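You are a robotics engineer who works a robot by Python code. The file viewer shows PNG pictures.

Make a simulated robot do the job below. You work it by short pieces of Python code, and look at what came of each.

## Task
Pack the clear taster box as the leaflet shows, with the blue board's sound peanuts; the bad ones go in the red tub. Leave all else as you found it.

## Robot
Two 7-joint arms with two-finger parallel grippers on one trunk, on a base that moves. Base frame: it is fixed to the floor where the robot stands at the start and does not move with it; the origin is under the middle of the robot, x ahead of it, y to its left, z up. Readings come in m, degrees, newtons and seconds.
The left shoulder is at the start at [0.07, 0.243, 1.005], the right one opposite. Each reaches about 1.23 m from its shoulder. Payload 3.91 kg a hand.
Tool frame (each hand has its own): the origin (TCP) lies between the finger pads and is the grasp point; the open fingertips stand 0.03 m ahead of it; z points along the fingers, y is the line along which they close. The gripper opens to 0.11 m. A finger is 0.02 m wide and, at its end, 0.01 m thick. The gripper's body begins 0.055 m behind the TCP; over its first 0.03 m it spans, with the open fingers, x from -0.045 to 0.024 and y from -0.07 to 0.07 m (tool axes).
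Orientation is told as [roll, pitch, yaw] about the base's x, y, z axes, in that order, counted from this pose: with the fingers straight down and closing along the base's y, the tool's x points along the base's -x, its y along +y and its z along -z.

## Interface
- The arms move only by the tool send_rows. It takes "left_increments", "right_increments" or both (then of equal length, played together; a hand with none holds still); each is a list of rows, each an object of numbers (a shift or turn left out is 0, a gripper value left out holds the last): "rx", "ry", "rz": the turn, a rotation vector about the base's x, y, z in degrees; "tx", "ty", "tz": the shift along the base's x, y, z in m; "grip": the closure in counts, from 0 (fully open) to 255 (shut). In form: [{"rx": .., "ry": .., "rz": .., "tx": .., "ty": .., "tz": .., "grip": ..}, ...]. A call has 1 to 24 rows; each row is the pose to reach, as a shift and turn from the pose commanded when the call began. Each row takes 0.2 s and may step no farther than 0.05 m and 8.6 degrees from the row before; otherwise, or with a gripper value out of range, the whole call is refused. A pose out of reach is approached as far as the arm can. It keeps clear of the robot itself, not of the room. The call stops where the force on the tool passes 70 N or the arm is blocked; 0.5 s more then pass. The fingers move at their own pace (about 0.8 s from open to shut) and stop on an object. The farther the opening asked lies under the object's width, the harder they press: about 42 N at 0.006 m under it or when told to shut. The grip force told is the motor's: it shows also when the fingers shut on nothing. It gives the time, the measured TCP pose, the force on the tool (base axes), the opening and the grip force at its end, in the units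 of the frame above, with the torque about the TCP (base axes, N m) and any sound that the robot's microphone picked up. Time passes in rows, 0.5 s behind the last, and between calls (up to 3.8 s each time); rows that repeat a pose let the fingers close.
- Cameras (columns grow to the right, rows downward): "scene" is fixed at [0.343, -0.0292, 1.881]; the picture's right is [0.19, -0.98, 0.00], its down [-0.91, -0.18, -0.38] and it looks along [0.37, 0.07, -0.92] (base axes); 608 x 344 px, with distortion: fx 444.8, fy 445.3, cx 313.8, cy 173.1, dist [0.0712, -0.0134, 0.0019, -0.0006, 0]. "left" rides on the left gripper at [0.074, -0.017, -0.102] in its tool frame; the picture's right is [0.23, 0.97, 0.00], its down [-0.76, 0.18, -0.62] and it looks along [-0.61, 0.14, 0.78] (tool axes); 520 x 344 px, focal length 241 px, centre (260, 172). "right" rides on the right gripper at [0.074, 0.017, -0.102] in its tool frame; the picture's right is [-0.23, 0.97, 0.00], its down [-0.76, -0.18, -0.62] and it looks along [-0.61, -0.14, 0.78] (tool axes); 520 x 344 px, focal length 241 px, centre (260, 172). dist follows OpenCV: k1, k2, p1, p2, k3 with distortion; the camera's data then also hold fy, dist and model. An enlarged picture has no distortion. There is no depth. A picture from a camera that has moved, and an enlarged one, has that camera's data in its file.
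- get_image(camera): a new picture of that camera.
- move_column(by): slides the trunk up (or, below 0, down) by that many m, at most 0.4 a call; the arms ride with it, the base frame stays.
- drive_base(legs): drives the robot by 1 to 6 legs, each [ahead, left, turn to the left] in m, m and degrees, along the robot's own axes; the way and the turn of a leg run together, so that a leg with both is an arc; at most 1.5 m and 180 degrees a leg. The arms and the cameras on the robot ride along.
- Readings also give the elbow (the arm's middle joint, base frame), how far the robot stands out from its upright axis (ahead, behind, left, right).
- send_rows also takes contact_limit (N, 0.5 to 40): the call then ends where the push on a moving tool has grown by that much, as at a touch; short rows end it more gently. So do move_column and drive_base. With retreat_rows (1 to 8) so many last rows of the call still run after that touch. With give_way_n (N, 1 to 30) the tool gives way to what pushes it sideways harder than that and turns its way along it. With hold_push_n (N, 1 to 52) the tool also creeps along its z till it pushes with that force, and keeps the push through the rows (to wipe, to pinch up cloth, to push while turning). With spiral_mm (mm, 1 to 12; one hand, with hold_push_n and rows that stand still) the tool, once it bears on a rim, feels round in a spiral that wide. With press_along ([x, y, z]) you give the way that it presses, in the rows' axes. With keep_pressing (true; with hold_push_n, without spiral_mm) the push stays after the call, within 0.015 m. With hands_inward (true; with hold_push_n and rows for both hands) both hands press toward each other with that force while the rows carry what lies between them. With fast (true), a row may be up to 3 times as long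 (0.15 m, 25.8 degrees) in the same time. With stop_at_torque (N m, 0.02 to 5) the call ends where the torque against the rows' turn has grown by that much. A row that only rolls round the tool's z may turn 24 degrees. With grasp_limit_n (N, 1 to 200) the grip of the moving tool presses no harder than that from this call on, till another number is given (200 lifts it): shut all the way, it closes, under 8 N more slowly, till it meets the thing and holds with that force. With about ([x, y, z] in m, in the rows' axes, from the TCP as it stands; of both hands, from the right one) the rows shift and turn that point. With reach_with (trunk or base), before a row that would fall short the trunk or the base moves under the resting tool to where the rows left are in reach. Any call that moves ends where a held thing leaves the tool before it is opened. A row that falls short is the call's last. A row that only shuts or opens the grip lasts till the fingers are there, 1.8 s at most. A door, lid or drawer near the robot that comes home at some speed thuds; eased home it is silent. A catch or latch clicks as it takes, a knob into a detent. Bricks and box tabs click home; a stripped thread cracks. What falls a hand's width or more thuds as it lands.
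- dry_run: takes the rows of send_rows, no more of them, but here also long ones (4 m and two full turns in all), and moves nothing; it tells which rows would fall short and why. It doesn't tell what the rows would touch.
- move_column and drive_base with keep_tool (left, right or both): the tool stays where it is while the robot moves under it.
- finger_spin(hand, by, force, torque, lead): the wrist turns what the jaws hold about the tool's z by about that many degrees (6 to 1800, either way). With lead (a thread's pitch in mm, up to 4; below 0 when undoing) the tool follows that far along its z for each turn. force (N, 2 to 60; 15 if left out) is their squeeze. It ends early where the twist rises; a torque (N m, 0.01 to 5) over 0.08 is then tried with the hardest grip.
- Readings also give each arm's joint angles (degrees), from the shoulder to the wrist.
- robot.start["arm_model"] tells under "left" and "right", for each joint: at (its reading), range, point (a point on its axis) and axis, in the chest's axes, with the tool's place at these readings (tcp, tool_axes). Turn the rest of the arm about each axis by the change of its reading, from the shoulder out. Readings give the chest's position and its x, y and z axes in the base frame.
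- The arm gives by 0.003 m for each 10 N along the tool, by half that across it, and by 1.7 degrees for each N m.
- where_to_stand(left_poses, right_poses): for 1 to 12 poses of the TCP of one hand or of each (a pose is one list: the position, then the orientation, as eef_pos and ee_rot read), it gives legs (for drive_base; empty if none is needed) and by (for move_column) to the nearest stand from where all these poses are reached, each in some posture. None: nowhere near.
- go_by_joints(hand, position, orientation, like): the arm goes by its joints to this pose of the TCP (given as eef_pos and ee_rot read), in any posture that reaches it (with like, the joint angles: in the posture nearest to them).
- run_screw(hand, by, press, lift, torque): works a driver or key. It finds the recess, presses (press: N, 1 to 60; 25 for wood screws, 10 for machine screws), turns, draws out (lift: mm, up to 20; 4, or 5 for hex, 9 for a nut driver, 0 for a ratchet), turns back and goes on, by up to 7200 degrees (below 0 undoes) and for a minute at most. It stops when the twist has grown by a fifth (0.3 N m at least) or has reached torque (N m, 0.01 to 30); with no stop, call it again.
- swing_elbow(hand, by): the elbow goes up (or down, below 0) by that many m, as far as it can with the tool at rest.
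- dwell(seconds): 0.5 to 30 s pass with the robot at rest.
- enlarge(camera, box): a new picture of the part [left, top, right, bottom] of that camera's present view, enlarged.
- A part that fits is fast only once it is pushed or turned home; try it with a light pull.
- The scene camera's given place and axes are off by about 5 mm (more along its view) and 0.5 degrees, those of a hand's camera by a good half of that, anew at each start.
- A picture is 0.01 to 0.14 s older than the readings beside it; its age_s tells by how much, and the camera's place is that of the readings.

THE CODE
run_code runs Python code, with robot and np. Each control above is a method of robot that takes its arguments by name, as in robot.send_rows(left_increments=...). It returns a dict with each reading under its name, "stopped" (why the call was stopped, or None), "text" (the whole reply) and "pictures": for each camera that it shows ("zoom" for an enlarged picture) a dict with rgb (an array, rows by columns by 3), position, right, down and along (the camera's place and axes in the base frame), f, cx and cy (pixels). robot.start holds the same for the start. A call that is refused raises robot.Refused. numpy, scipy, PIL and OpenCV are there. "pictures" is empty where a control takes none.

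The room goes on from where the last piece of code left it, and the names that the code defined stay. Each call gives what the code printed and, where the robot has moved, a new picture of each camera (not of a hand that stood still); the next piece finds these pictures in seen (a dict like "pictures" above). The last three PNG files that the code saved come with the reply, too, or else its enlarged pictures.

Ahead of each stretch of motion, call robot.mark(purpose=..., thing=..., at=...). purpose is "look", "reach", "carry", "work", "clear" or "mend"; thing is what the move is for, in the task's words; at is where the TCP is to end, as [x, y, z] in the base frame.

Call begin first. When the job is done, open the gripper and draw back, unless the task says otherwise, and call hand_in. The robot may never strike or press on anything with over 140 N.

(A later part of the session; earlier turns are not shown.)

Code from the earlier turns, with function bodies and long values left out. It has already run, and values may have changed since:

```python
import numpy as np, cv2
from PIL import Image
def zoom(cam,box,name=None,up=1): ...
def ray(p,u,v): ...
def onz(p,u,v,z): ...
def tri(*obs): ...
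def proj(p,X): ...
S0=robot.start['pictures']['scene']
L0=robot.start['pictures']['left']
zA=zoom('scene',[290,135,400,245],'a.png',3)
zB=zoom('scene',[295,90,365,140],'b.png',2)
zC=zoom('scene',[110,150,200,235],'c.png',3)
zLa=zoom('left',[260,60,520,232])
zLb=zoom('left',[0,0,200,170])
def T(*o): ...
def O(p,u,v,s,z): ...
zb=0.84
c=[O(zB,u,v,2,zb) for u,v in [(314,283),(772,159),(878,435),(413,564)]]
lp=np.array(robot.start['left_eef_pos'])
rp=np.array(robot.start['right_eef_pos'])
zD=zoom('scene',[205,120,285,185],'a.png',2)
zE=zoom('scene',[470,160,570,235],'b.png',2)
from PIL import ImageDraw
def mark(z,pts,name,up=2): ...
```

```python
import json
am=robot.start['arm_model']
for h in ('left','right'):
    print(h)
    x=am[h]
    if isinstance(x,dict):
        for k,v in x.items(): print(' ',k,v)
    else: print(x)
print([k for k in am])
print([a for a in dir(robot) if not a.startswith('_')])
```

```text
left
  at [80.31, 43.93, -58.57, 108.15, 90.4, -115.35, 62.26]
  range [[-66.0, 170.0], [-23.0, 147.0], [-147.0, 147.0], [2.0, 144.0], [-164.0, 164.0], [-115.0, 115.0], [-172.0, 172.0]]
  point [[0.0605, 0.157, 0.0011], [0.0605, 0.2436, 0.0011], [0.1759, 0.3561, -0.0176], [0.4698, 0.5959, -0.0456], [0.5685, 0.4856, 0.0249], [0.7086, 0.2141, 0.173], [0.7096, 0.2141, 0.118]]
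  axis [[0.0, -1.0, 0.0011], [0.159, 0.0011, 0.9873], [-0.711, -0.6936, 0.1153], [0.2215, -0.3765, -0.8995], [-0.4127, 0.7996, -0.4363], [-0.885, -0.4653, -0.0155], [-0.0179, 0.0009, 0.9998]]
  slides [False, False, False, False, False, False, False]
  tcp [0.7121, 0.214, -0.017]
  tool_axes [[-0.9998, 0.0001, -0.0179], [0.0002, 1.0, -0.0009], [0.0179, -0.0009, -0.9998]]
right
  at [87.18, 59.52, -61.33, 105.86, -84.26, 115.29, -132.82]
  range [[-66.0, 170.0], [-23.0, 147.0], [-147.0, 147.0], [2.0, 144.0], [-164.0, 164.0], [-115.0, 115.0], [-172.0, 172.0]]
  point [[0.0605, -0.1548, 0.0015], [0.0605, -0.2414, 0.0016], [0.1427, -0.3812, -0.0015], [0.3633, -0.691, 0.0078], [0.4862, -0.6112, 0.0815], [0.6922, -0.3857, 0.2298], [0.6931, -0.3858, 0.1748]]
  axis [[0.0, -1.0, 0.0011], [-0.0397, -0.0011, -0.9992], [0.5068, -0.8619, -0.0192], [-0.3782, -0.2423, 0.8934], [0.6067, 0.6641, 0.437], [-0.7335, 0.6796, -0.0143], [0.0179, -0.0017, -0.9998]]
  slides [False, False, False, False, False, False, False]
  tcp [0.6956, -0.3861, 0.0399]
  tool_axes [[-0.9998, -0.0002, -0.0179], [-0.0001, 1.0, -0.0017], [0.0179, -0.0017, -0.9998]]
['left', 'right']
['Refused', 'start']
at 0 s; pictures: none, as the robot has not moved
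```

```python
from scipy.spatial.transform import Rotation as Rot, Slerp
RD=np.diag([-1.,1,-1])
def RR(rpy): return Rot.from_euler('xyz',rpy,degrees=True)
def toolR(rpy): return RR(rpy).as_matrix()@RD
last=dict(robot.start)
def upd(r):
    global last
    for k,v in r.items():
        if k not in('pictures',): last[k]=v
    return r
def pose(h): return np.array(last[h+'_eef_pos'],float),np.array(last[h+'_ee_rot'],float)
def G(w): return int(round(np.clip(255*(1-w/0.11),0,255)))
gripcmd={'left':0,'right':0}
def plan(h,wps,step=0.04,rstep=7.5,blend=0.03,nmin=2,p0=None,ease=True):
    """wps: list of (pos, rpy or None, grip or None). Rounded corners, eased ends."""
    P0,E0=pose(h) if p0 is None else p0
    Ps=[P0];Rs=[RR(E0)];Gs=[gripcmd[h]]
    for p,e,g in wps:
        Ps.append(np.array(p,float));Rs.append(Rs[-1] if e is None else RR(e));Gs.append(Gs[-1] if g is None else g)
    n=len(Ps);sl=Slerp(np.arange(n),Rot.concatenate(Rs))
    ts=np.linspace(0,n-1,200*(n-1)+1)
    P=np.array([np.interp(ts,np.arange(n),np.array(Ps)[:,k]) for k in range(3)]).T
    for i in range(1,n-1):
        la=np.linalg.norm(Ps[i]-Ps[i-1]);lb=np.linalg.norm(Ps[i+1]-Ps[i])
        if la<1e-4 or lb<1e-4: continue
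        fa=min(blend/la,.5);fb=min(blend/lb,.5)
        A=Ps[i]+(Ps[i-1]-Ps[i])*fa;B=Ps[i]+(Ps[i+1]-Ps[i])*fb
        m=(ts>=i-fa)&(ts<=i+fb);t=ts[m];u=np.where(t<i,0.5*(t-(i-fa))/fa,0.5+0.5*(t-i)/fb)[:,None]
        P[m]=(1-u)**2*A+2*u*(1-u)*Ps[i]+u**2*B
    Q=sl(ts)
    ds=np.maximum(np.linalg.norm(np.diff(P,axis=0),axis=1)/step,np.degrees((Q[1:]*Q[:-1].inv()).magnitude())/rstep)+1e-9
    s=np.r_[0,np.cumsum(ds)];L=s[-1]
    N=max(nmin,int(np.ceil(L+(1.0 if ease else 0))))
    w=np.ones(N)
    if ease and N>=3: w[0]=0.55;w[-1]=0.45
    si=np.cumsum(w)/w.sum()*L
    ti=np.clip(np.interp(si,s,ts),0,n-1)
    rows=[]
    for t in ti:
        p=np.array([np.interp(t,ts,P[:,k]) for k in range(3)])-P0
        rv=(sl([t])[0]*Rs[0].inv()).as_rotvec(degrees=True)
        rows.append(dict(tx=float(p[0]),ty=float(p[1]),tz=float(p[2]),rx=float(rv[0]),ry=float(rv[1]),rz=float(rv[2]),grip=int(round(np.interp(t,np.arange(n),Gs)))))
    return rows
def rebase(rows,b):
    Rb=Rot.from_rotvec([b['rx'],b['ry'],b['rz']],degrees=True);out=[]
    for r in rows:
        rv=(Rot.from_rotvec([r['rx'],r['ry'],r['rz']],degrees=True)*Rb.inv()).as_rotvec(degrees=True)
        out.append(dict(tx=r['tx']-b['tx'],ty=r['ty']-b['ty'],tz=r['tz']-b['tz'],rx=float(rv[0]),ry=float(rv[1]),rz=float(rv[2]),grip=r['grip']))
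    return out
def show(r,h):
    print(h,'pos',r[h+'_eef_pos'],'rot',r[h+'_ee_rot'],'F',r[h+'_ft_force'],'gap',r[h+'_finger_gap'],'gf',r[h+'_finger_force'],'elbow',r[h+'_elbow'],'stopped',r['stopped'])
    for l in r['text'].split('\n'):
        if not any(l.startswith(k) for k in ('left_','right_','trunk','robot x','stands','chest','clock')): print('   |',l)
def send(h,rows,**kw):
    while True:
        part=rows[:24]
        r=upd(robot.send_rows(**{h+'_increments':part},**kw))
        gripcmd[h]=part[-1].get('grip',gripcmd[h])
        if len(rows)<=24 or r['stopped']: break
        rows=rebase(rows[24:],part[-1])
    show(r,h);return r
def go(h,wps,step=0.04,rstep=7.5,blend=0.03,nmin=2,ease=True,**kw):
    return send(h,plan(h,wps,step,rstep,blend,nmin,ease=ease),**kw)
def dry(h,wps,**k):
    rows=plan(h,wps,**k)
    if len(rows)>24: rows=[rows[int(i)] for i in np.linspace(0,len(rows)-1,24)]
    r=robot.dry_run(**{h+'_increments':rows});print(len(rows),r['text'])
dry('left',[([0.927,0.043,0.96],[0,0,-61.6],None),([0.927,0.043,0.872],None,None),([0.927,0.043,0.99],None,None),([0.67,-0.035,0.99],[0,0,-73],None),([0.67,-0.035,0.9],[0,0,-73],None)])
dry('left',[([0.57,0.457,0.96],[0,0,17],None),([0.57,0.457,0.872],None,None),([0.57,0.457,0.97],None,None),([0.67,-0.035,0.97],[0,0,107],None)])
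print(robot.where_to_stand(left_poses=[[0.927,0.043,0.872,0,0,-61.6],[0.57,0.457,0.872,0,0,17],[0.67,-0.035,0.99,0,0,-73],[0.8,0.4,1.02,0,0,0]])['text'])
```

```text
22 every row is in reach
24 every row is in reach
legs: [[0.075, 0.0, 0.0]]
by: 0.0
at 0 s; pictures: scene
```

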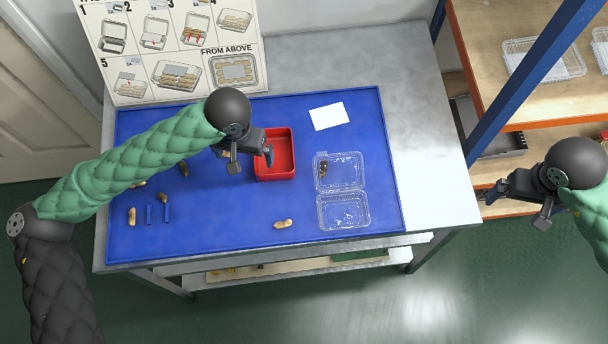

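```python
robot.mark(purpose='reach',thing='white liner',at=[0.927,0.043,0.965])
r=upd(robot.move_column(by=0.13,keep_tool='both'));show(r,'left');show(r,'right');print(r['left_joint angles'],r['chest position'])
r=go('left',[([0.83,0.13,0.985],[0,0,-32],G(0.10)),([0.927,0.043,0.965],[0,0,-61.6],G(0.085))],blend=0.1)
print(r['left_joint angles'])
```

```text
left pos [0.7307, 0.2098, 0.9719] rot [0.2, 0.2, 0.1] F [-0.3, 0.7, -0.5] gap 0.1097 gf 0.1 elbow [0.4509, 0.6096, 1.0265] stopped None
right pos [0.7138, -0.3879, 1.0282] rot [0.2, 0.1, 0.0] F [0.5, -0.2, 0.0] gap 0.1103 gf 0.0 elbow [0.3423, -0.7093, 1.0908] stopped None
[71.6, 46.2, -62.5, 110.9, 82.4, -107.2, 60.4] [0.011, -0.0016, 1.1339]
left pos [0.9258, 0.0455, 0.9677] rot [-0.5, -0.2, -61.7] F [-0.5, 0.8, 0.1] gap 0.0848 gf 0.0 elbow [0.5822, 0.4144, 1.0855] stopped None
   | left joints allow a turn about the tool's z of: [160.0, -190.0]
[83.6, 22.3, -75.3, 75.7, 81.1, -99.7, -9.8]
at 6 s; pictures: scene, left
```

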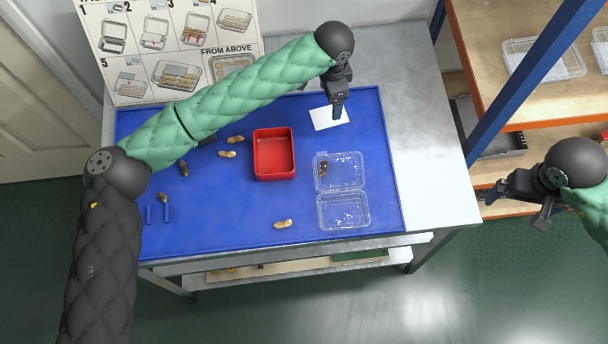

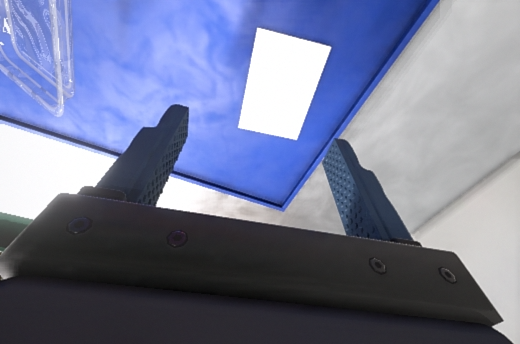

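```python
L1=seen['left'];S1=seen['scene'];P1=pose('left')
z1=zoom('left',[200,10,380,150],'a.png',2)
def quad(z,thr,seed,chan=0):
    g=z['rgb'][:,:,chan].astype(float)
    m=(g>thr).astype(np.uint8);n,lab=cv2.connectedComponents(m);m=(lab==lab[seed[1],seed[0]]).astype(np.uint8)
    c=max(cv2.findContours(m,cv2.RETR_EXTERNAL,cv2.CHAIN_APPROX_NONE)[0],key=len)
    ap=cv2.approxPolyDP(c,6,True)[:,0];c=c[:,0].astype(float);ls=[];cen=c.mean(0)
    for i in range(len(ap)):
        a,b=ap[i].astype(float),ap[(i+1)%len(ap)].astype(float);d=(b-a)/np.linalg.norm(b-a);nn=np.array([-d[1],d[0]])
        t=(c-a)@d;s=(c-a)@nn;k=(t>4)&(t<np.linalg.norm(b-a)-4)&(abs(s)<3)
        vx,vy,x0,y0=cv2.fitLine(c[k].astype(np.float32),cv2.DIST_L2,0,.01,.01)[:,0];nn=np.array([-vy,vx])
        if nn@(np.array([x0,y0])-cen)<0: nn=-nn
        ls.append((nn,nn@[x0,y0]+.5))
    return [np.linalg.solve(np.array([ls[i-1][0],ls[i][0]]),[ls[i-1][1],ls[i][1]]) for i in range(len(ls))]
q=quad(z1,185,(260,170));print(q)
for zz in (0.83,0.84,0.85):
    c=[onz(z1,u,v,zz) for u,v in q]
    print(zz,np.array(c)[:,:2].round(4).tolist(),[round(float(np.linalg.norm(c[i]-c[(i+1)%4])),4) for i in range(4)],np.mean(c,0),[round(float(np.degrees(np.arctan2(*(c[(i+1)%4]-c[i])[1::-1]))),1) for i in range(4)])
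qB=quad(zB,150,(300,180));print(qB)
print(L1['position'],L1['along'])
z2=zoom('scene',[170,110,290,190],'b.png',2)
z3=zoom('left',[0,0,120,130],'c.png',2)
```

```text
[array([179.6164,  42.7906], dtype=float32), array([132.2327, 288.9556], dtype=float32), array([276.256 , 318.5485], dtype=float32), array([360.8041,  90.714 ], dtype=float32)]
0.83 [[0.894, 0.075], [0.9414, -0.0121], [1.0014, 0.0206], [0.9538, 0.1075]] [0.0991, 0.0684, 0.0991, 0.0681] [0.9477 0.0477 0.83  ] [-61.5, 28.6, 118.7, -151.4]
0.84 [[0.8933, 0.0761], [0.9386, -0.0074], [0.9962, 0.024], [0.9505, 0.1073]] [0.095, 0.0656, 0.095, 0.0652] [0.9447 0.05   0.84  ] [-61.5, 28.6, 118.7, -151.4]
0.85 [[0.8925, 0.0772], [0.9359, -0.0026], [0.991, 0.0274], [0.9473, 0.1071]] [0.0909, 0.0627, 0.0909, 0.0624] [0.9417 0.0522 0.85  ] [-61.5, 28.6, 118.7, -151.4]
[array([385.8857,  79.0791], dtype=float32), array([156.3232, 140.9002], dtype=float32), array([205.8414, 282.3505], dtype=float32), array([439.4054, 218.2616], dtype=float32)]
[0.8755 0.102  1.0706] [ 0.4093 -0.4716 -0.781 ]
at 6 s; pictures: a.png, b.png, c.png
```

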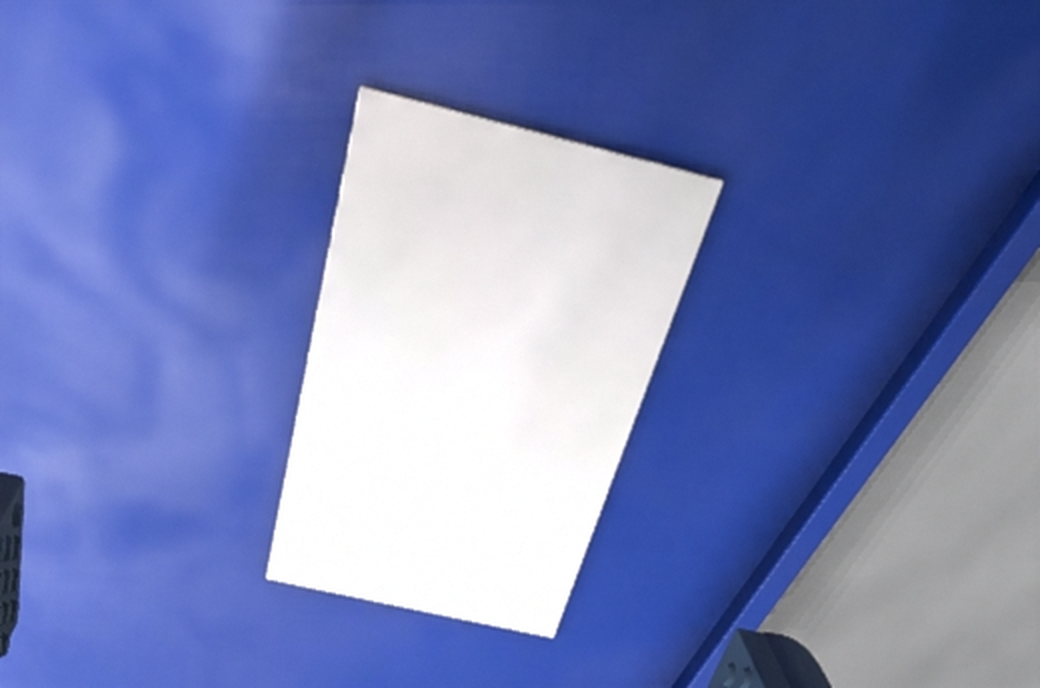

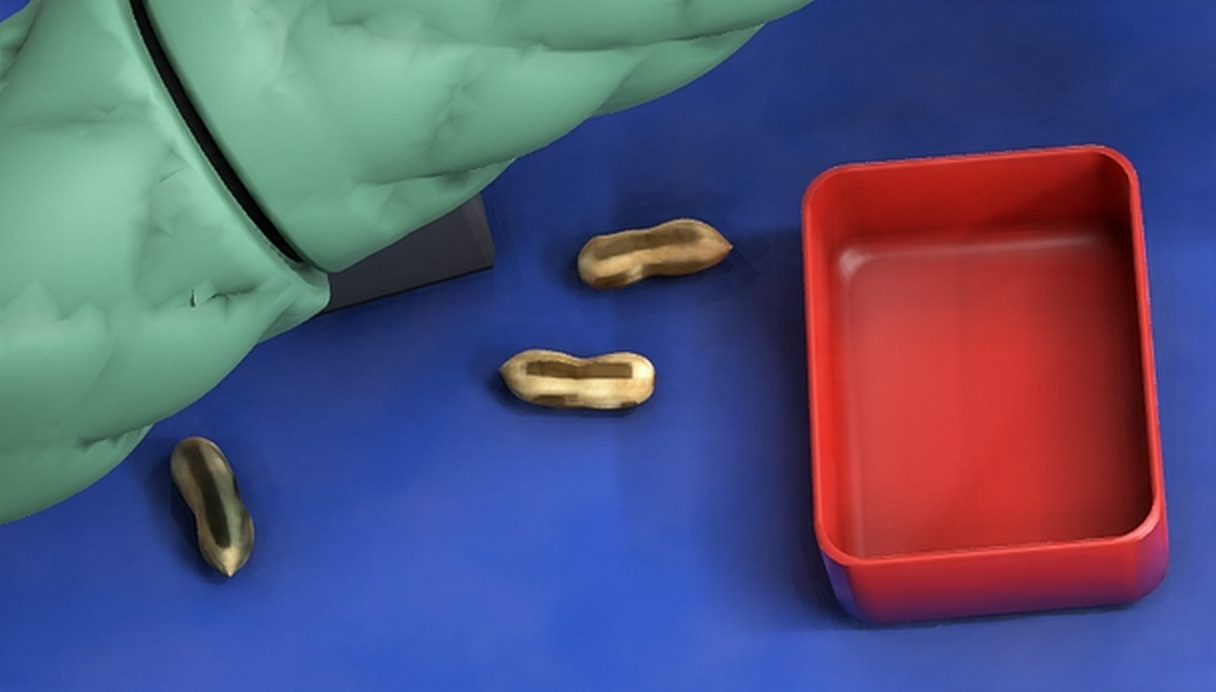

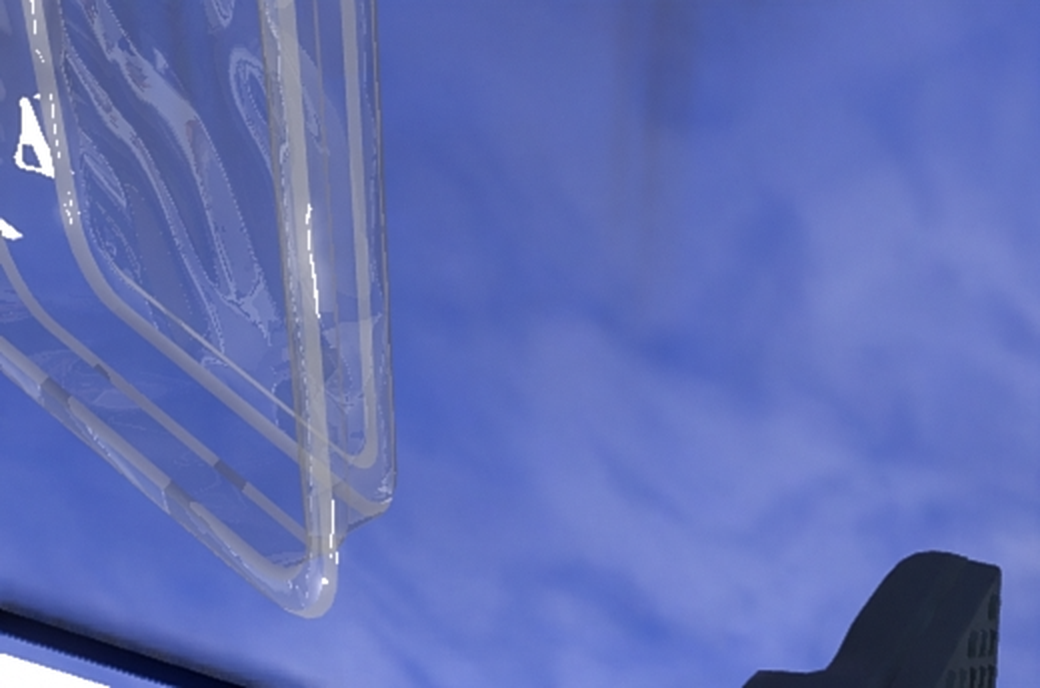

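```python
robot.mark(purpose='reach',thing='white liner',at=[0.942,0.051,0.873])
r=go('left',[([0.942,0.051,0.92],[0,0,-61.5],G(0.08)),([0.942,0.051,0.888],None,None)],step=0.03,blend=0.02)
L2=robot.get_image(camera='left')['pictures']['left']
z2=zoom('left',[150,30,410,230],'a.png',2.5)
q2=quad(z2,185,(260,170));print(q2)
```

```text
left pos [0.9427, 0.0515, 0.8868] rot [0.3, -0.1, -61.7] F [-0.6, 0.7, 0.4] gap 0.0795 gf 0.1 elbow [0.5773, 0.4089, 1.0511] stopped None
   | left joints allow a turn about the tool's z of: [160.0, -190.0]
[array([324.3782, 135.5   ], dtype=float32), array([318.4679, 135.5   ], dtype=float32), array([310.2682, 125.1338], dtype=float32), array([288.1277, 133.4419], dtype=float32), array([274.5913, 151.9047], dtype=float32), array([267.2639, 142.1997], dtype=float32), array([276.7445, 106.0886], dtype=float32), array([239.4313, 114.9858], dtype=float32), array([214.5101, 109.0032], dtype=float32), array([154.8511, 111.2115], dtype=float32), array([138.5608, 238.7466], dtype=float32), array([275.1815, 262.2553], dtype=float32)]
at 7 s; pictures: scene, left, a.png
```

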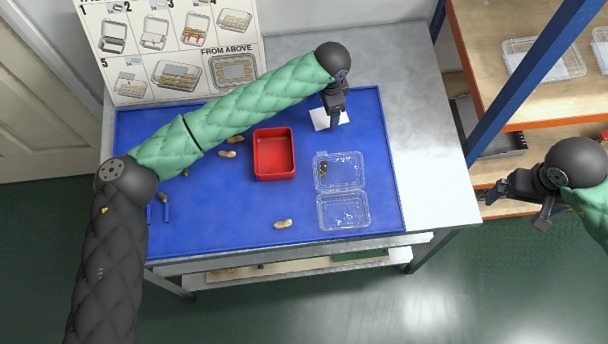

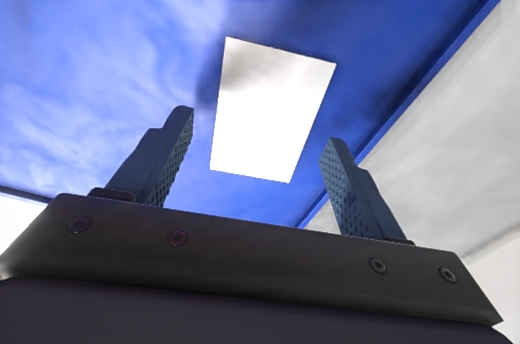

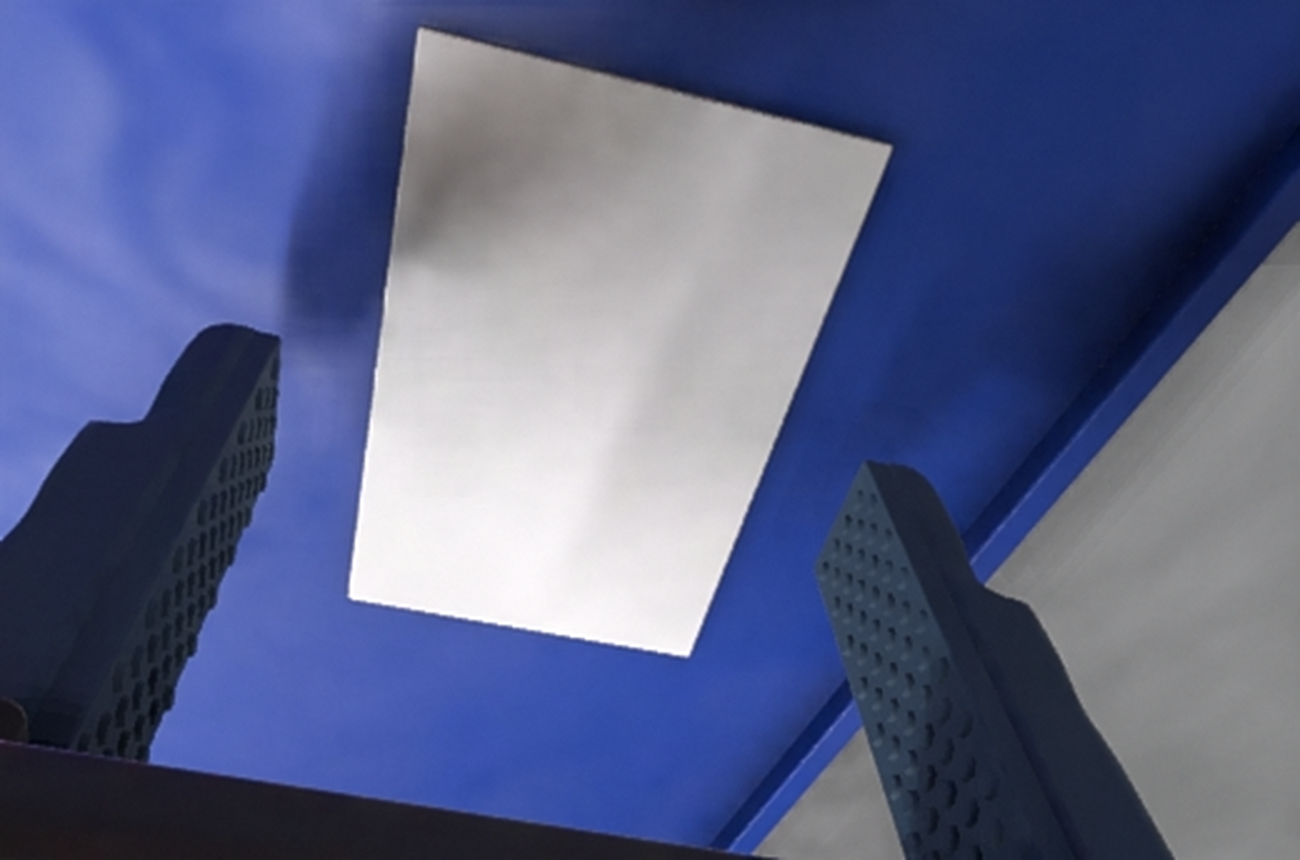

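```python
P2=pose('left')
q2=[((u+.5)/2.5-.5,(v+.5)/2.5-.5) for u,v in [(419,27),(349,598),(689,657),(893,146)]]
C=[]
for a,b in zip(q,q2):
    X,e=tri((z1,*a),(z2,*b));C.append(X);print(X,e)
C=np.array(C);print(C.mean(0),[np.linalg.norm(C[i]-C[(i+1)%4]) for i in range(4)])
# fingertip corners in tool frame, if at z=0.03
Rt=toolR(P2[1])
def tooltip(z,P,u,v,s,zt=0.03):
    o,d=ray(z,(u+.5)/s-.5,(v+.5)/s-.5);Rt=toolR(P[1]);o=Rt.T@(o-P[0]);d=Rt.T@d
    return o+d*(zt-o[2])/d[2]
for u,v in [(279,336),(276,448),(866,461),(816,567)]: print(tooltip(z2,P2,u,v,2.5),tooltip(z2,P2,u,v,2.5,0.023))
print(Rt.T@(z2['position']-P2[0]),Rt.T@z2['along'],Rt.T@z2['right'])
```

```text
[0.8926 0.0766 0.8422] [0.0006, 0.0006]
[ 0.9394 -0.0096  0.8355] [0.0004, 0.0004]
[0.9991 0.0217 0.8339] [0.0004, 0.0004]
[0.9578 0.1078 0.8178] [0.0, 0.0]
[0.9472 0.0491 0.8323] [np.float64(0.09833492643454915), np.float64(0.0673694282593774), np.float64(0.09686052651952759), np.float64(0.07624948431970431)]
[ 0.0082 -0.0446  0.03  ] [ 0.0117 -0.0433  0.023 ]
[-0.0093 -0.044   0.03  ] [-0.0049 -0.0427  0.023 ]
[0.0083 0.0404 0.03  ] [0.0118 0.0372 0.023 ]
[-0.0114  0.0405  0.03  ] [-0.0069  0.0373  0.023 ]
[ 0.0738 -0.0203 -0.1027] [-0.6071  0.1419  0.7819] [0.2286 0.9735 0.0008]
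at 7 s; pictures: none, as the robot has not moved
```

```python
for zz in (0.83,0.835,0.84,0.845):
  for z,qq in ((z1,q),(z2,q2)):
    c=[onz(z,u,v,zz) for u,v in qq]
    print(zz,[round(float(np.linalg.norm(c[i]-c[(i+1)%4])),4) for i in range(4)],np.mean(c,0),[round(float(np.degrees(np.arctan2(*(c[(i+1)%4]-c[i])[1::-1]))),1) for i in range(4)])
def camtool(z,P):
    Rt=toolR(P[1]);print(Rt.T@(z['position']-P[0]),Rt.T@z['along'],Rt.T@z['right'])
camtool(L0,(np.array(robot.start['left_eef_pos']),robot.start['left_ee_rot']));camtool(z1,P1);camtool(z2,P2)
print(z1['position'],z2['position'])
```

```text
0.83 [0.0991, 0.0684, 0.0991, 0.0681] [0.9477 0.0477 0.83  ] [-61.5, 28.6, 118.7, -151.4]
0.83 [0.1006, 0.0691, 0.1008, 0.069] [0.9468 0.047  0.83  ] [-61.3, 28.6, 118.8, -151.3]
0.835 [0.0971, 0.067, 0.0971, 0.0666] [0.9462 0.0489 0.835 ] [-61.5, 28.6, 118.7, -151.4]
0.835 [0.0975, 0.067, 0.0977, 0.0669] [0.945  0.0488 0.835 ] [-61.3, 28.6, 118.8, -151.3]
0.84 [0.095, 0.0656, 0.095, 0.0652] [0.9447 0.05   0.84  ] [-61.5, 28.6, 118.7, -151.4]
0.84 [0.0943, 0.0648, 0.0945, 0.0647] [0.9432 0.0507 0.84  ] [-61.3, 28.6, 118.8, -151.3]
0.845 [0.0929, 0.0641, 0.0929, 0.0638] [0.9432 0.0511 0.845 ] [-61.5, 28.6, 118.7, -151.4]
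0.845 [0.0912, 0.0626, 0.0913, 0.0625] [0.9414 0.0526 0.845 ] [-61.3, 28.6, 118.8, -151.3]
[ 0.0764 -0.0185 -0.1012] [-0.6085  0.1386  0.7814] [0.2243 0.9746 0.0018]
[ 0.0732 -0.0184 -0.103 ] [-0.6065  0.1436  0.7819] [ 0.2274  0.9738 -0.0023]
[ 0.0738 -0.0203 -0.1027] [-0.6071  0.1419  0.7819] [0.2286 0.9735 0.0008]
[0.8755 0.102  1.0706] [0.8893 0.1068 0.9893]
at 7 s; pictures: none, as the robot has not moved
```

```python
robot.mark(purpose='reach',thing='white liner',at=[0.947,0.048,0.862])
r=go('left',[([0.947,0.048,0.874],[0,0,-61.4],None),([0.947,0.048,0.852],None,None)],step=0.003,blend=0.002,ease=False,contact_limit=2.5)
print(r['text'])
```

```text
left pos [0.9464, 0.0483, 0.8622] rot [0.0, 0.2, -61.0] F [-0.7, 0.3, 1.0] gap 0.0795 gf 0.1 elbow [0.5805, 0.3999, 1.0414] stopped stopped in row 11 (left hand): the force on the tool changed by as much as was asked; the commanded pose now lies on the row's line, as far along as the tool got
   | left joints allow a turn about the tool's z of: [160.0, -190.0]
   | stopped in row 11 (left hand): the force on the tool changed by as much as was asked; the commanded pose now lies on the row's line, as far along as the tool got
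clock: 10.1
left_eef_pos: [0.9464, 0.0483, 0.8622]
left_ee_rot: [0.0, 0.2, -61.0]
left_ft_force: [-0.7, 0.3, 1.0]
left_moment: [0.02, -0.05, -0.03]
left_finger_gap: 0.0795
left_finger_force: 0.1
left_joint angles: [78.7, 20.9, -78.5, 71.1, 77.3, -93.2, -12.4]
left_elbow: [0.5805, 0.3999, 1.0414]
right_eef_pos: [0.7153, -0.3882, 1.0295]
right_ee_rot: [0.2, 0.1, 0.0]
right_ft_force: [0.4, 0.4, -0.2]
right_moment: [0.04, -0.02, 0.02]
right_finger_gap: 0.1103
right_finger_force: 0.0
right_joint angles: [78.0, 62.8, -64.6, 110.4, -90.5, 105.4, -133.7]
right_elbow: [0.3477, -0.7061, 1.0939]
left joints allow a turn about the tool's z of: [160.0, -190.0]
trunk travel left (down, up): [-0.581, 0.359]
robot x, y, heading: [-0.0009, 0.0031, 0.2]
stands out: [1.007, 0.27, 0.491, 0.804]
chest position: [0.0123, -0.0032, 1.1356]
chest axes: [[0.9999, 0.0, -0.0106], [0.0, 1.0, 0.0027], [0.0106, -0.0027, 0.9999]]
stopped in row 11 (left hand): the force on the tool changed by as much as was asked; the commanded pose now lies on the row's line, as far along as the tool got
at 10 s; pictures: scene, left
```

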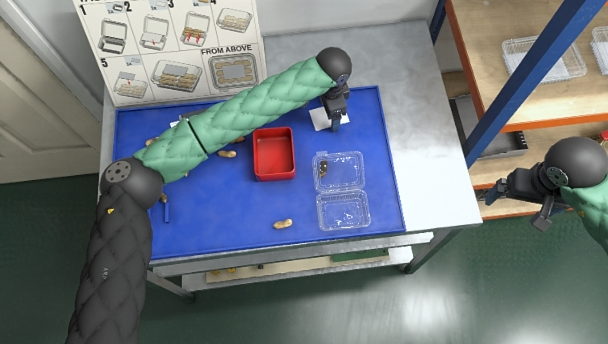

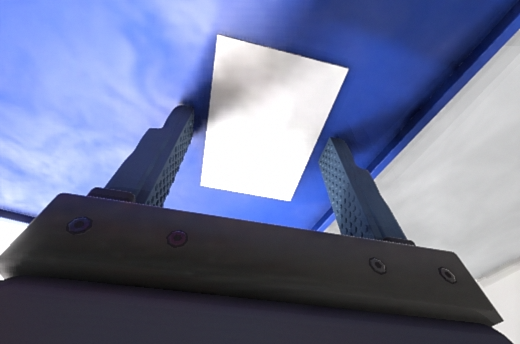

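```python
P3=pose('left')
z3=zoom('left',[150,20,410,220],'a.png',2.5)
camtool(z3,P3);print(z3['position'])
zoom('scene',[300,90,360,140],'b.png',2);
```

```text
[ 0.0746 -0.0192 -0.1026] [-0.6066  0.1389  0.7828] [0.2244 0.9745 0.001 ]
[0.8936 0.1039 0.9651]
at 10 s; pictures: a.png, b.png
```

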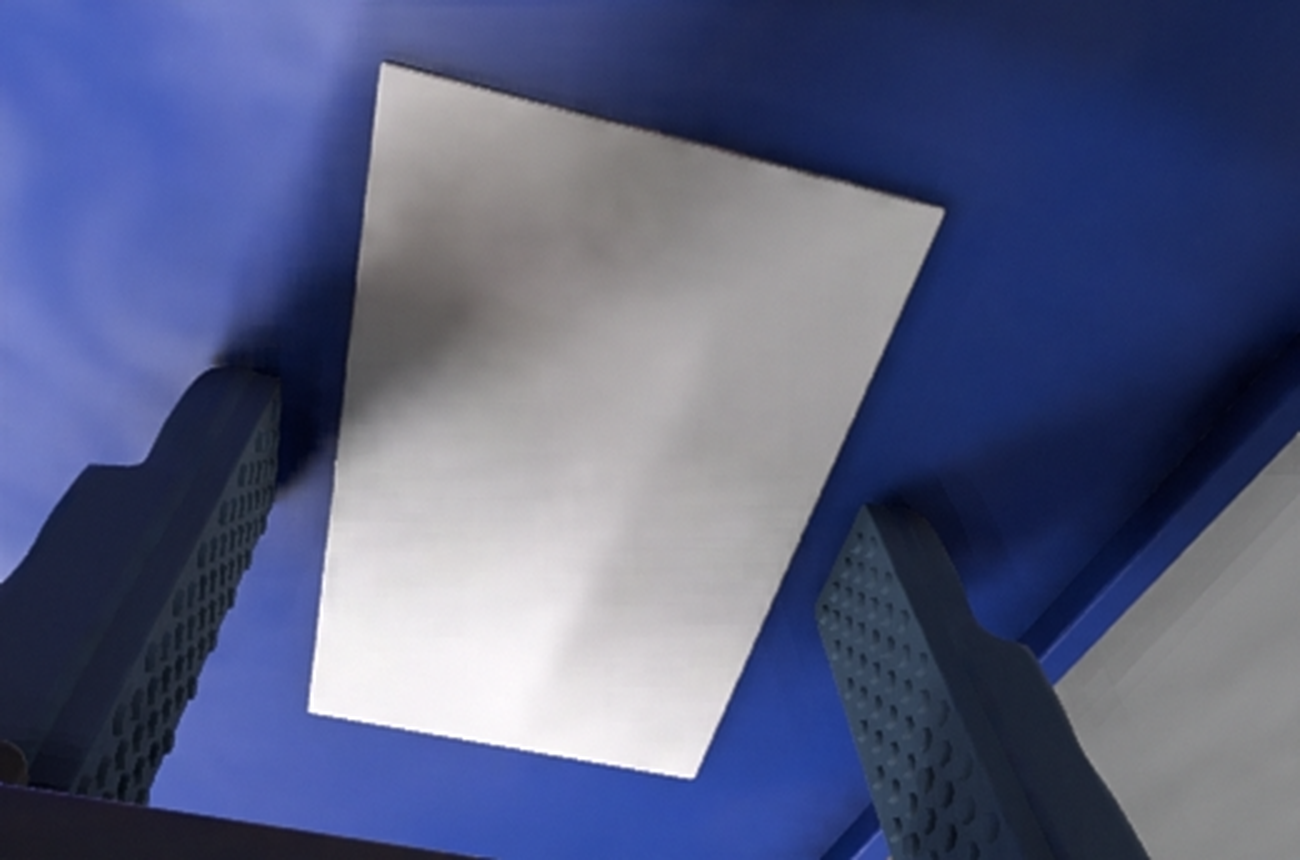

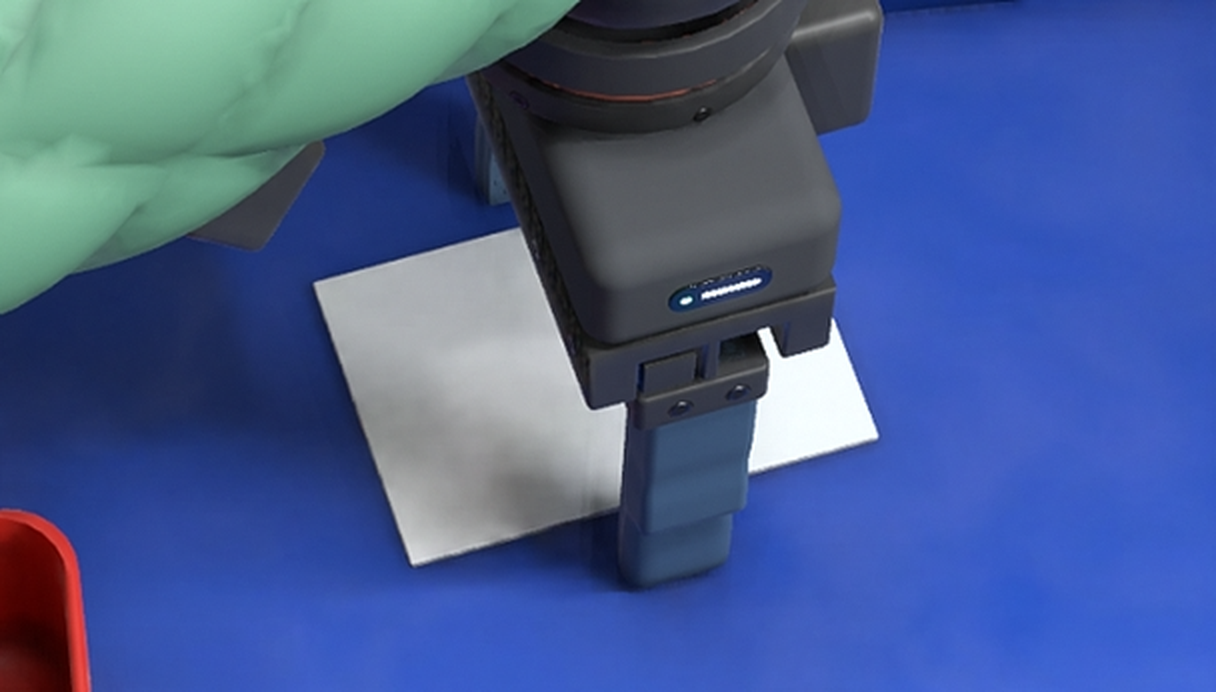

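```python
robot.mark(purpose='reach',thing='white liner',at=[0.9464,0.0483,0.862])
r=send('left',[dict(tz=-0.0004,grip=G(0.074)),dict(tz=-0.0004,grip=G(0.055))],grasp_limit_n=6)
z4=zoom('left',[150,20,410,220],'a.png',2.5)
```

```text
left pos [0.9453, 0.0484, 0.8619] rot [0.0, 0.1, -61.2] F [0.6, -0.3, 2.1] gap 0.0655 gf 4.8 elbow [0.5788, 0.4008, 1.0439] stopped None
   | left joints allow a turn about the tool's z of: [160.0, -190.0]
at 13 s; pictures: scene, left, a.png
```

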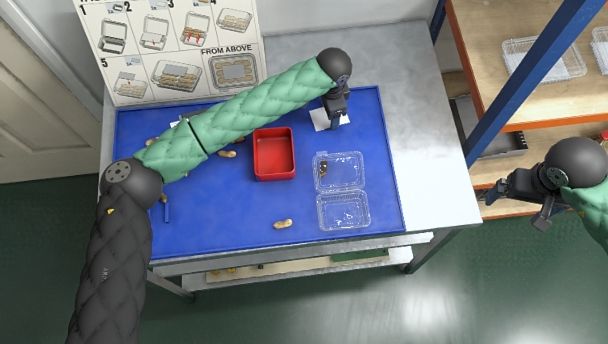

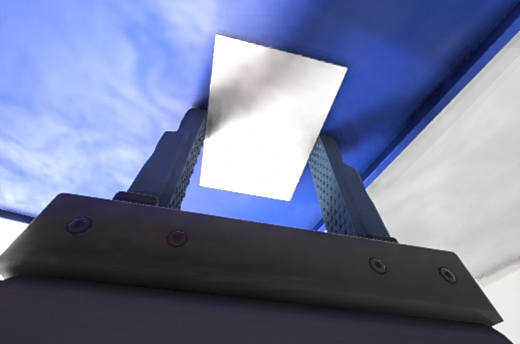

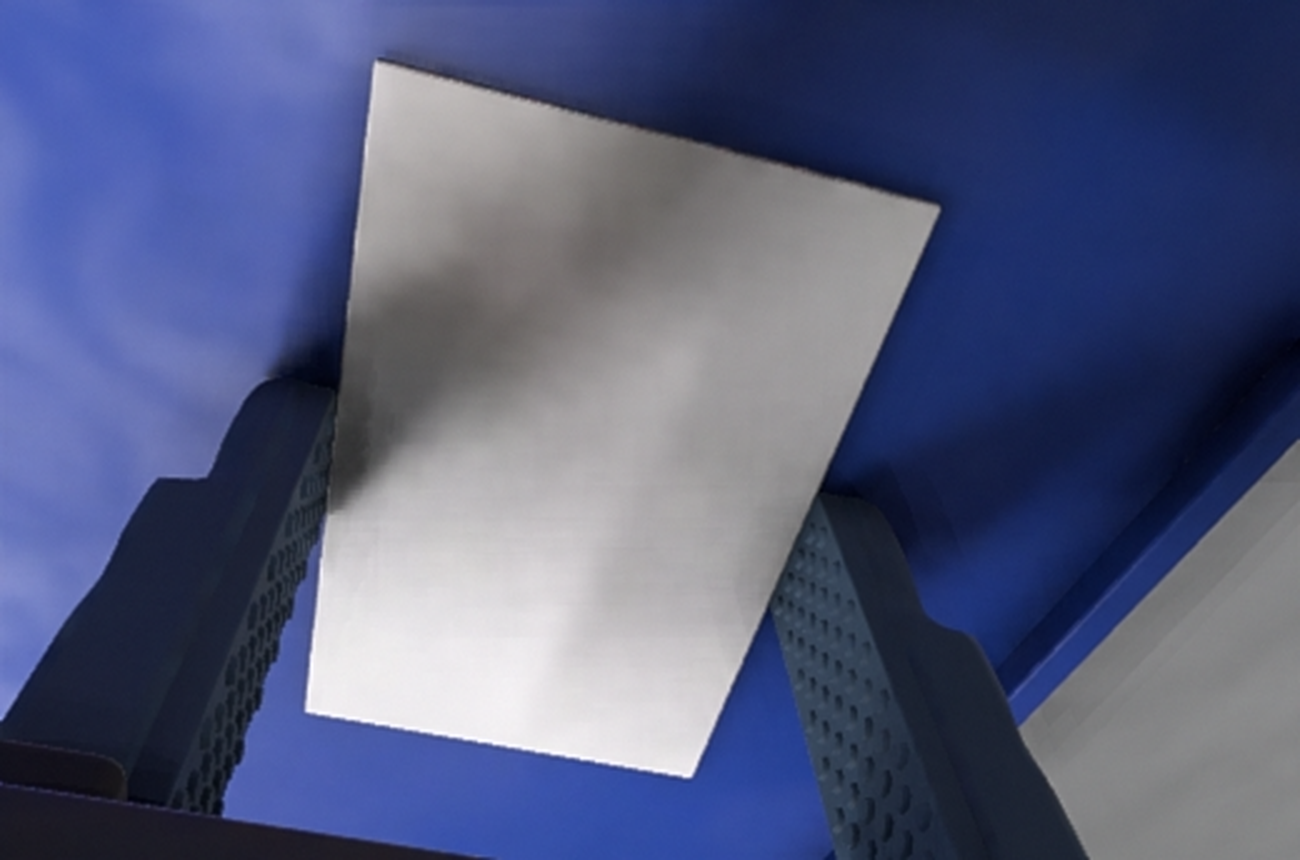

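```python
from scipy.optimize import least_squares
def px(l,s): return [((u+.5)/s-.5,(v+.5)/s-.5) for u,v in l]
q3=px([(382,62),(309,712),(695,778),(945,209)],2.5)
P4=pose('left')
# given mount in the tool frame (mean of readings)
ms=[(L0,(np.array(robot.start['left_eef_pos']),robot.start['left_ee_rot'])),(z1,P1),(z2,P2),(z3,P3),(z4,P4)]
mt=np.mean([toolR(P[1]).T@(z['position']-P[0]) for z,P in ms],0)
mR=Rot.from_matrix([toolR(P[1]).T@np.array([z['right'],z['down'],z['along']]).T for z,P in ms]).mean().as_matrix()
print(mt,mR)
def corr(p,c):
    R=np.array([p['right'],p['down'],p['along']]).T;o=dict(p)
    o['position']=np.array(p['position'])+R@c[:3];R2=R@Rot.from_rotvec(c[3:6]).as_matrix()
    o['right'],o['down'],o['along']=R2.T;return o
def toolpose(z):
    R=np.array([z['right'],z['down'],z['along']]).T@mR.T
    return z['position']-R@mt,R
def intool(z):
    o=dict(z);o['position']=mt;o['right'],o['down'],o['along']=mR.T;return o
tips=[(z2,0.0795,px([(279,336),(276,448),(866,461),(816,567)],2.5)),(z4,0.0655,px([(334,388),(328,505),(820,492),(773,600)],2.5)),(L0,0.1097,px([(413,257),(413,322),(887,355),(850,417)],2.5))]
def res(x):
    c=x[:6];cx,cy,a,L,hw,zt,W=x[6:];r=[]
    d=np.array([np.cos(a),np.sin(a),0]);n=np.array([-d[1],d[0],0]);C0=np.array([cx,cy,zt])
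    cs=[C0-d*L/2-n*W/2,C0+d*L/2-n*W/2,C0+d*L/2+n*W/2,C0-d*L/2+n*W/2]
    for z,qq in ((z1,q),(z2,q2),(z3,q3)):
        zc=corr(z,c)
        for X,uv in zip(cs,qq): r+=list((proj(zc,X)-uv)/z['f']*241/0.5)
    for z,g,qq in tips:
        zc=corr(intool(z),c)
        for X,uv in zip([[hw,-g/2,.03],[-hw,-g/2,.03],[hw,g/2,.03],[-hw,g/2,.03]],qq): r+=list((proj(zc,X)-uv)/z['f']*241/0.8)
    r+=list(c[:3]/[.003,.003,.008])+list(c[3:]/0.006)+[(zt-0.8335)/0.001,(W-0.066)/0.0005]
    return np.array(r)
s=least_squares(res,[0,0,0,0,0,0,.946,.048,np.radians(-61.4),.096,.009,.8335,.066]);print(s.x,np.round(s.fun,1))
CL=s.x[:6].copy();lin=s.x[6:].copy()
```

```text
[ 0.0745 -0.0188 -0.1025] [[ 0.2264 -0.7618 -0.607 ]
 [ 0.974   0.1772  0.1409]
 [ 0.0002 -0.6231  0.7821]]
[ 0.0012  0.0006  0.0093  0.0134 -0.0011 -0.0064  0.9468  0.048  -1.0655
  0.0945  0.0088  0.8313  0.0653] [-0.5 -0.2  0.3 -0.8  0.1 -0.6 -0.6 -0.4  0.1 -0.9 -0.4 -0.3  0.7  0.4
  0.5 -0.2 -0.   0.4 -0.1  0.3  0.4  1.3 -0.3  0.9  0.6 -0.8 -1.   1.3
 -0.3  0.2  0.3 -1.   0.7  0.2 -1.2  0.3 -0.8  0.6 -0.2 -0.8  1.  -1.7
  1.1  1.5 -1.5  0.9  1.3 -1.4  0.4  0.2  1.2  2.2 -0.2 -1.1 -2.2 -1.3]
at 13 s; pictures: none, as the robot has not moved
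```

```python
def HC(z): return corr(z,CL)
cx,cy,a,L,hw,zt,W=lin
d=np.array([np.cos(a),np.sin(a),0]);n=np.array([-d[1],d[0],0]);C0=np.array([cx,cy,zt])
cs=[C0-d*L/2-n*W/2,C0+d*L/2-n*W/2,C0+d*L/2+n*W/2,C0-d*L/2+n*W/2]
obsS=[(zB,cs[0],qB[2]),(zB,cs[1],qB[3]),(zB,cs[2],qB[0]),(zB,cs[3],qB[1])]
tp,tR=toolpose(L0)
obsS+=[(zD,tp+tR@[0.0088,0.055,0.03],px([(348,410)],2)[0]),(zD,tp+tR@[0.0088,-0.055,0.03],px([(843,502)],2)[0])]
zS2=zoom('scene',[170,110,290,190])  # same box as before
pairs=[((zA,681,402,3),(zLb,309,316,2.2)),((zC,1281,325,3),(zLa,833,116,2.4)),((zA,642,158,3),(zLb,201,665,2.2)),((zA,741,148,3),(zLb,62,676,2.2)),((zS2,733,247,2),(zLa,78,534,2.4)),((zS2,499,371,2),(zLa,383,400,2.4))]
def res(x):
    r=[]
    for z,X,uv in obsS: r+=list((proj(corr(z,x),X)-uv)/z['f']*445/0.3)
    for (a,u,v,s),(b,u2,v2,s2) in pairs:
        o1,d1=ray(corr(a,x),*px([(u,v)],s)[0]);o2,d2=ray(HC(b),*px([(u2,v2)],s2)[0]);n=np.cross(d1,d2);r.append((o1-o2)@n/np.linalg.norm(n)/0.001)
    return np.r_[r,x[:3]/[.005,.005,.012],x[3:]/0.009]
s=least_squares(res,np.zeros(6));print(s.x,np.round(s.fun,1));CS=s.x.copy()
def SC(z): return corr(z,CS)
for (a,u,v,s_),(b,u2,v2,s2) in pairs: T((SC(a),u,v,s_),(HC(b),u2,v2,s2))
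ZB=0.830
print('floor')
for u,v in [(690,635),(1060,598),(1100,850),(725,888)]: print(O(SC(zA),u,v,3,ZB))
for h in (.025,.03,.035):
    c=np.array([O(SC(zA),u,v,3,ZB+h) for u,v in [(635,560),(1105,512),(1162,860),(675,912)]]);print(h,c.mean(0),[np.linalg.norm(c[i]-c[(i+1)%4]).round(4) for i in range(4)])
zbox=zoom('scene',[308,185,382,235],'a.png',2.5)
```

```text
[-0.0038 -0.0028 -0.0148  0.0022  0.0032 -0.0078] [ 1.5 -0.8 -0.5 -0.5 -0.6  0.5  1.4  0.2  1.2 -0.5 -2.  -0.2 -0.3  1.
  0.   0.2  1.   0.9 -0.8 -0.6 -1.2  0.2  0.4 -0.9]
[0.7637 0.0364 0.832 ] [0.0002, 0.0002]
[0.6952 0.3715 0.8375] [0.0005, 0.0005]
[0.7986 0.0551 0.9079] [0.0, 0.0]
[0.8066 0.0305 0.908 ] [0.0001, 0.0001]
[0.8349 0.2569 0.8285] [0.0005, 0.0005]
[0.7753 0.3127 0.8375] [0.0005, 0.0005]
floor
[0.6993 0.0212 0.83  ]
[ 0.7295 -0.074   0.83  ]
[ 0.6626 -0.0954  0.83  ]
[ 0.6329 -0.0011  0.83  ]
0.025 [ 0.6819 -0.0356  0.855 ] [np.float64(0.125), np.float64(0.0954), np.float64(0.1253), np.float64(0.0955)]
0.03 [ 0.6803 -0.0356  0.86  ] [np.float64(0.1244), np.float64(0.0949), np.float64(0.1247), np.float64(0.095)]
0.035 [ 0.6786 -0.0355  0.865 ] [np.float64(0.1238), np.float64(0.0945), np.float64(0.1241), np.float64(0.0946)]
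at 13 s; pictures: a.png
```

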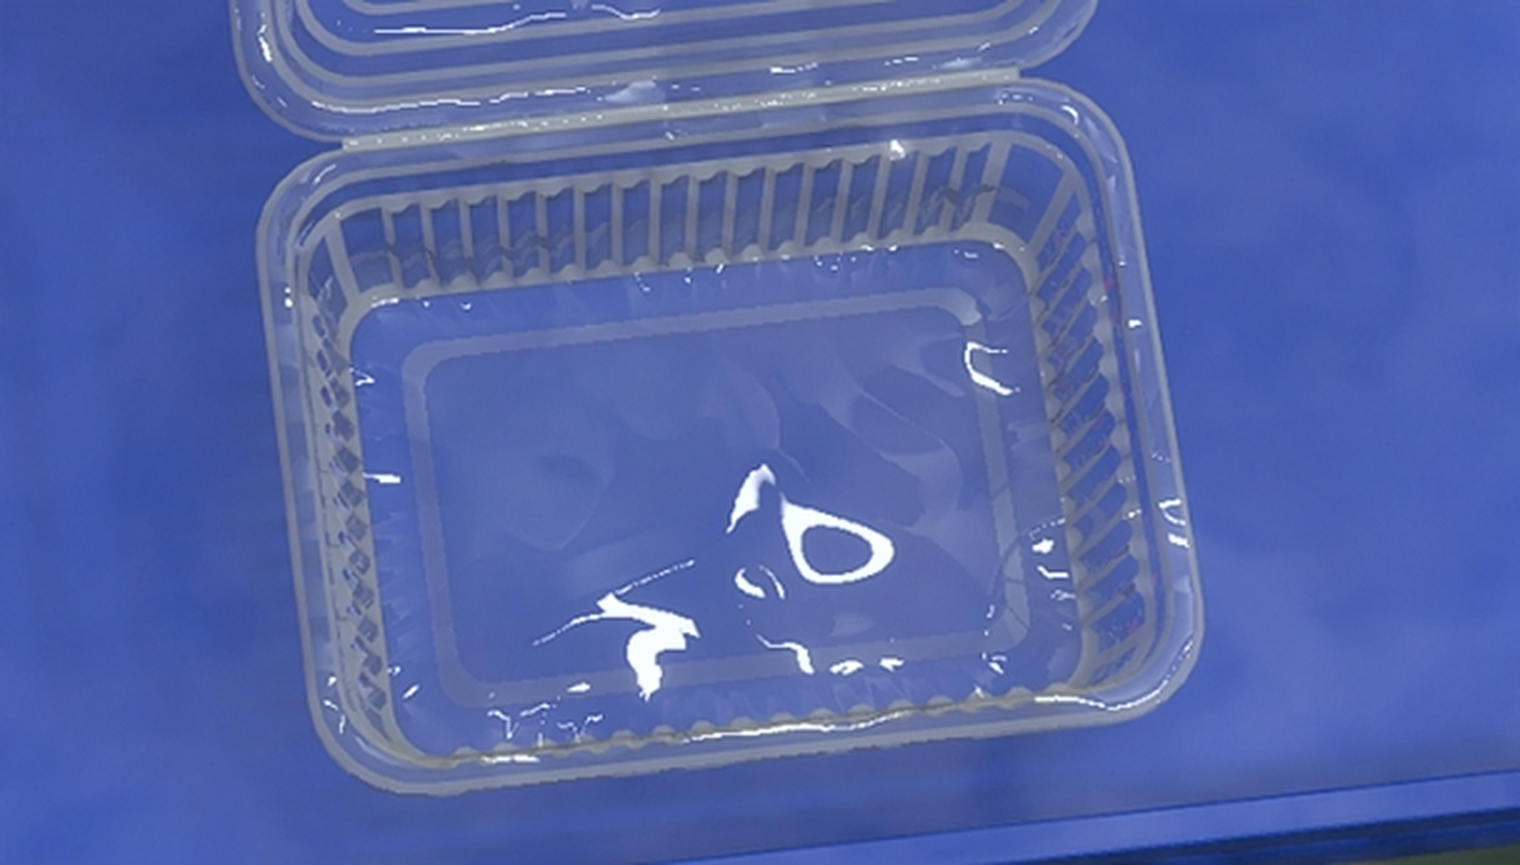

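```python
robot.mark(purpose='carry',thing='white liner into the clear taster box',at=[0.681,-0.0365,0.93])
r=go('left',[([0.944,0.048,0.975],None,None),([0.681,-0.0365,0.975],[0,0,-72.6],None),([0.681,-0.0365,0.93],None,None)],step=0.035,blend=0.05)
z5=zoom('left',[120,0,420,220],'a.png',2.8)
```

```text
left pos [0.682, -0.037, 0.93] rot [0.1, 0.1, -72.6] F [-0.7, -0.3, -0.6] gap 0.0656 gf 5.1 elbow [0.5626, 0.4536, 1.0638] stopped None
   | left joints allow a turn about the tool's z of: [180.0, -160.0]
at 16 s; pictures: scene, left, a.png
```

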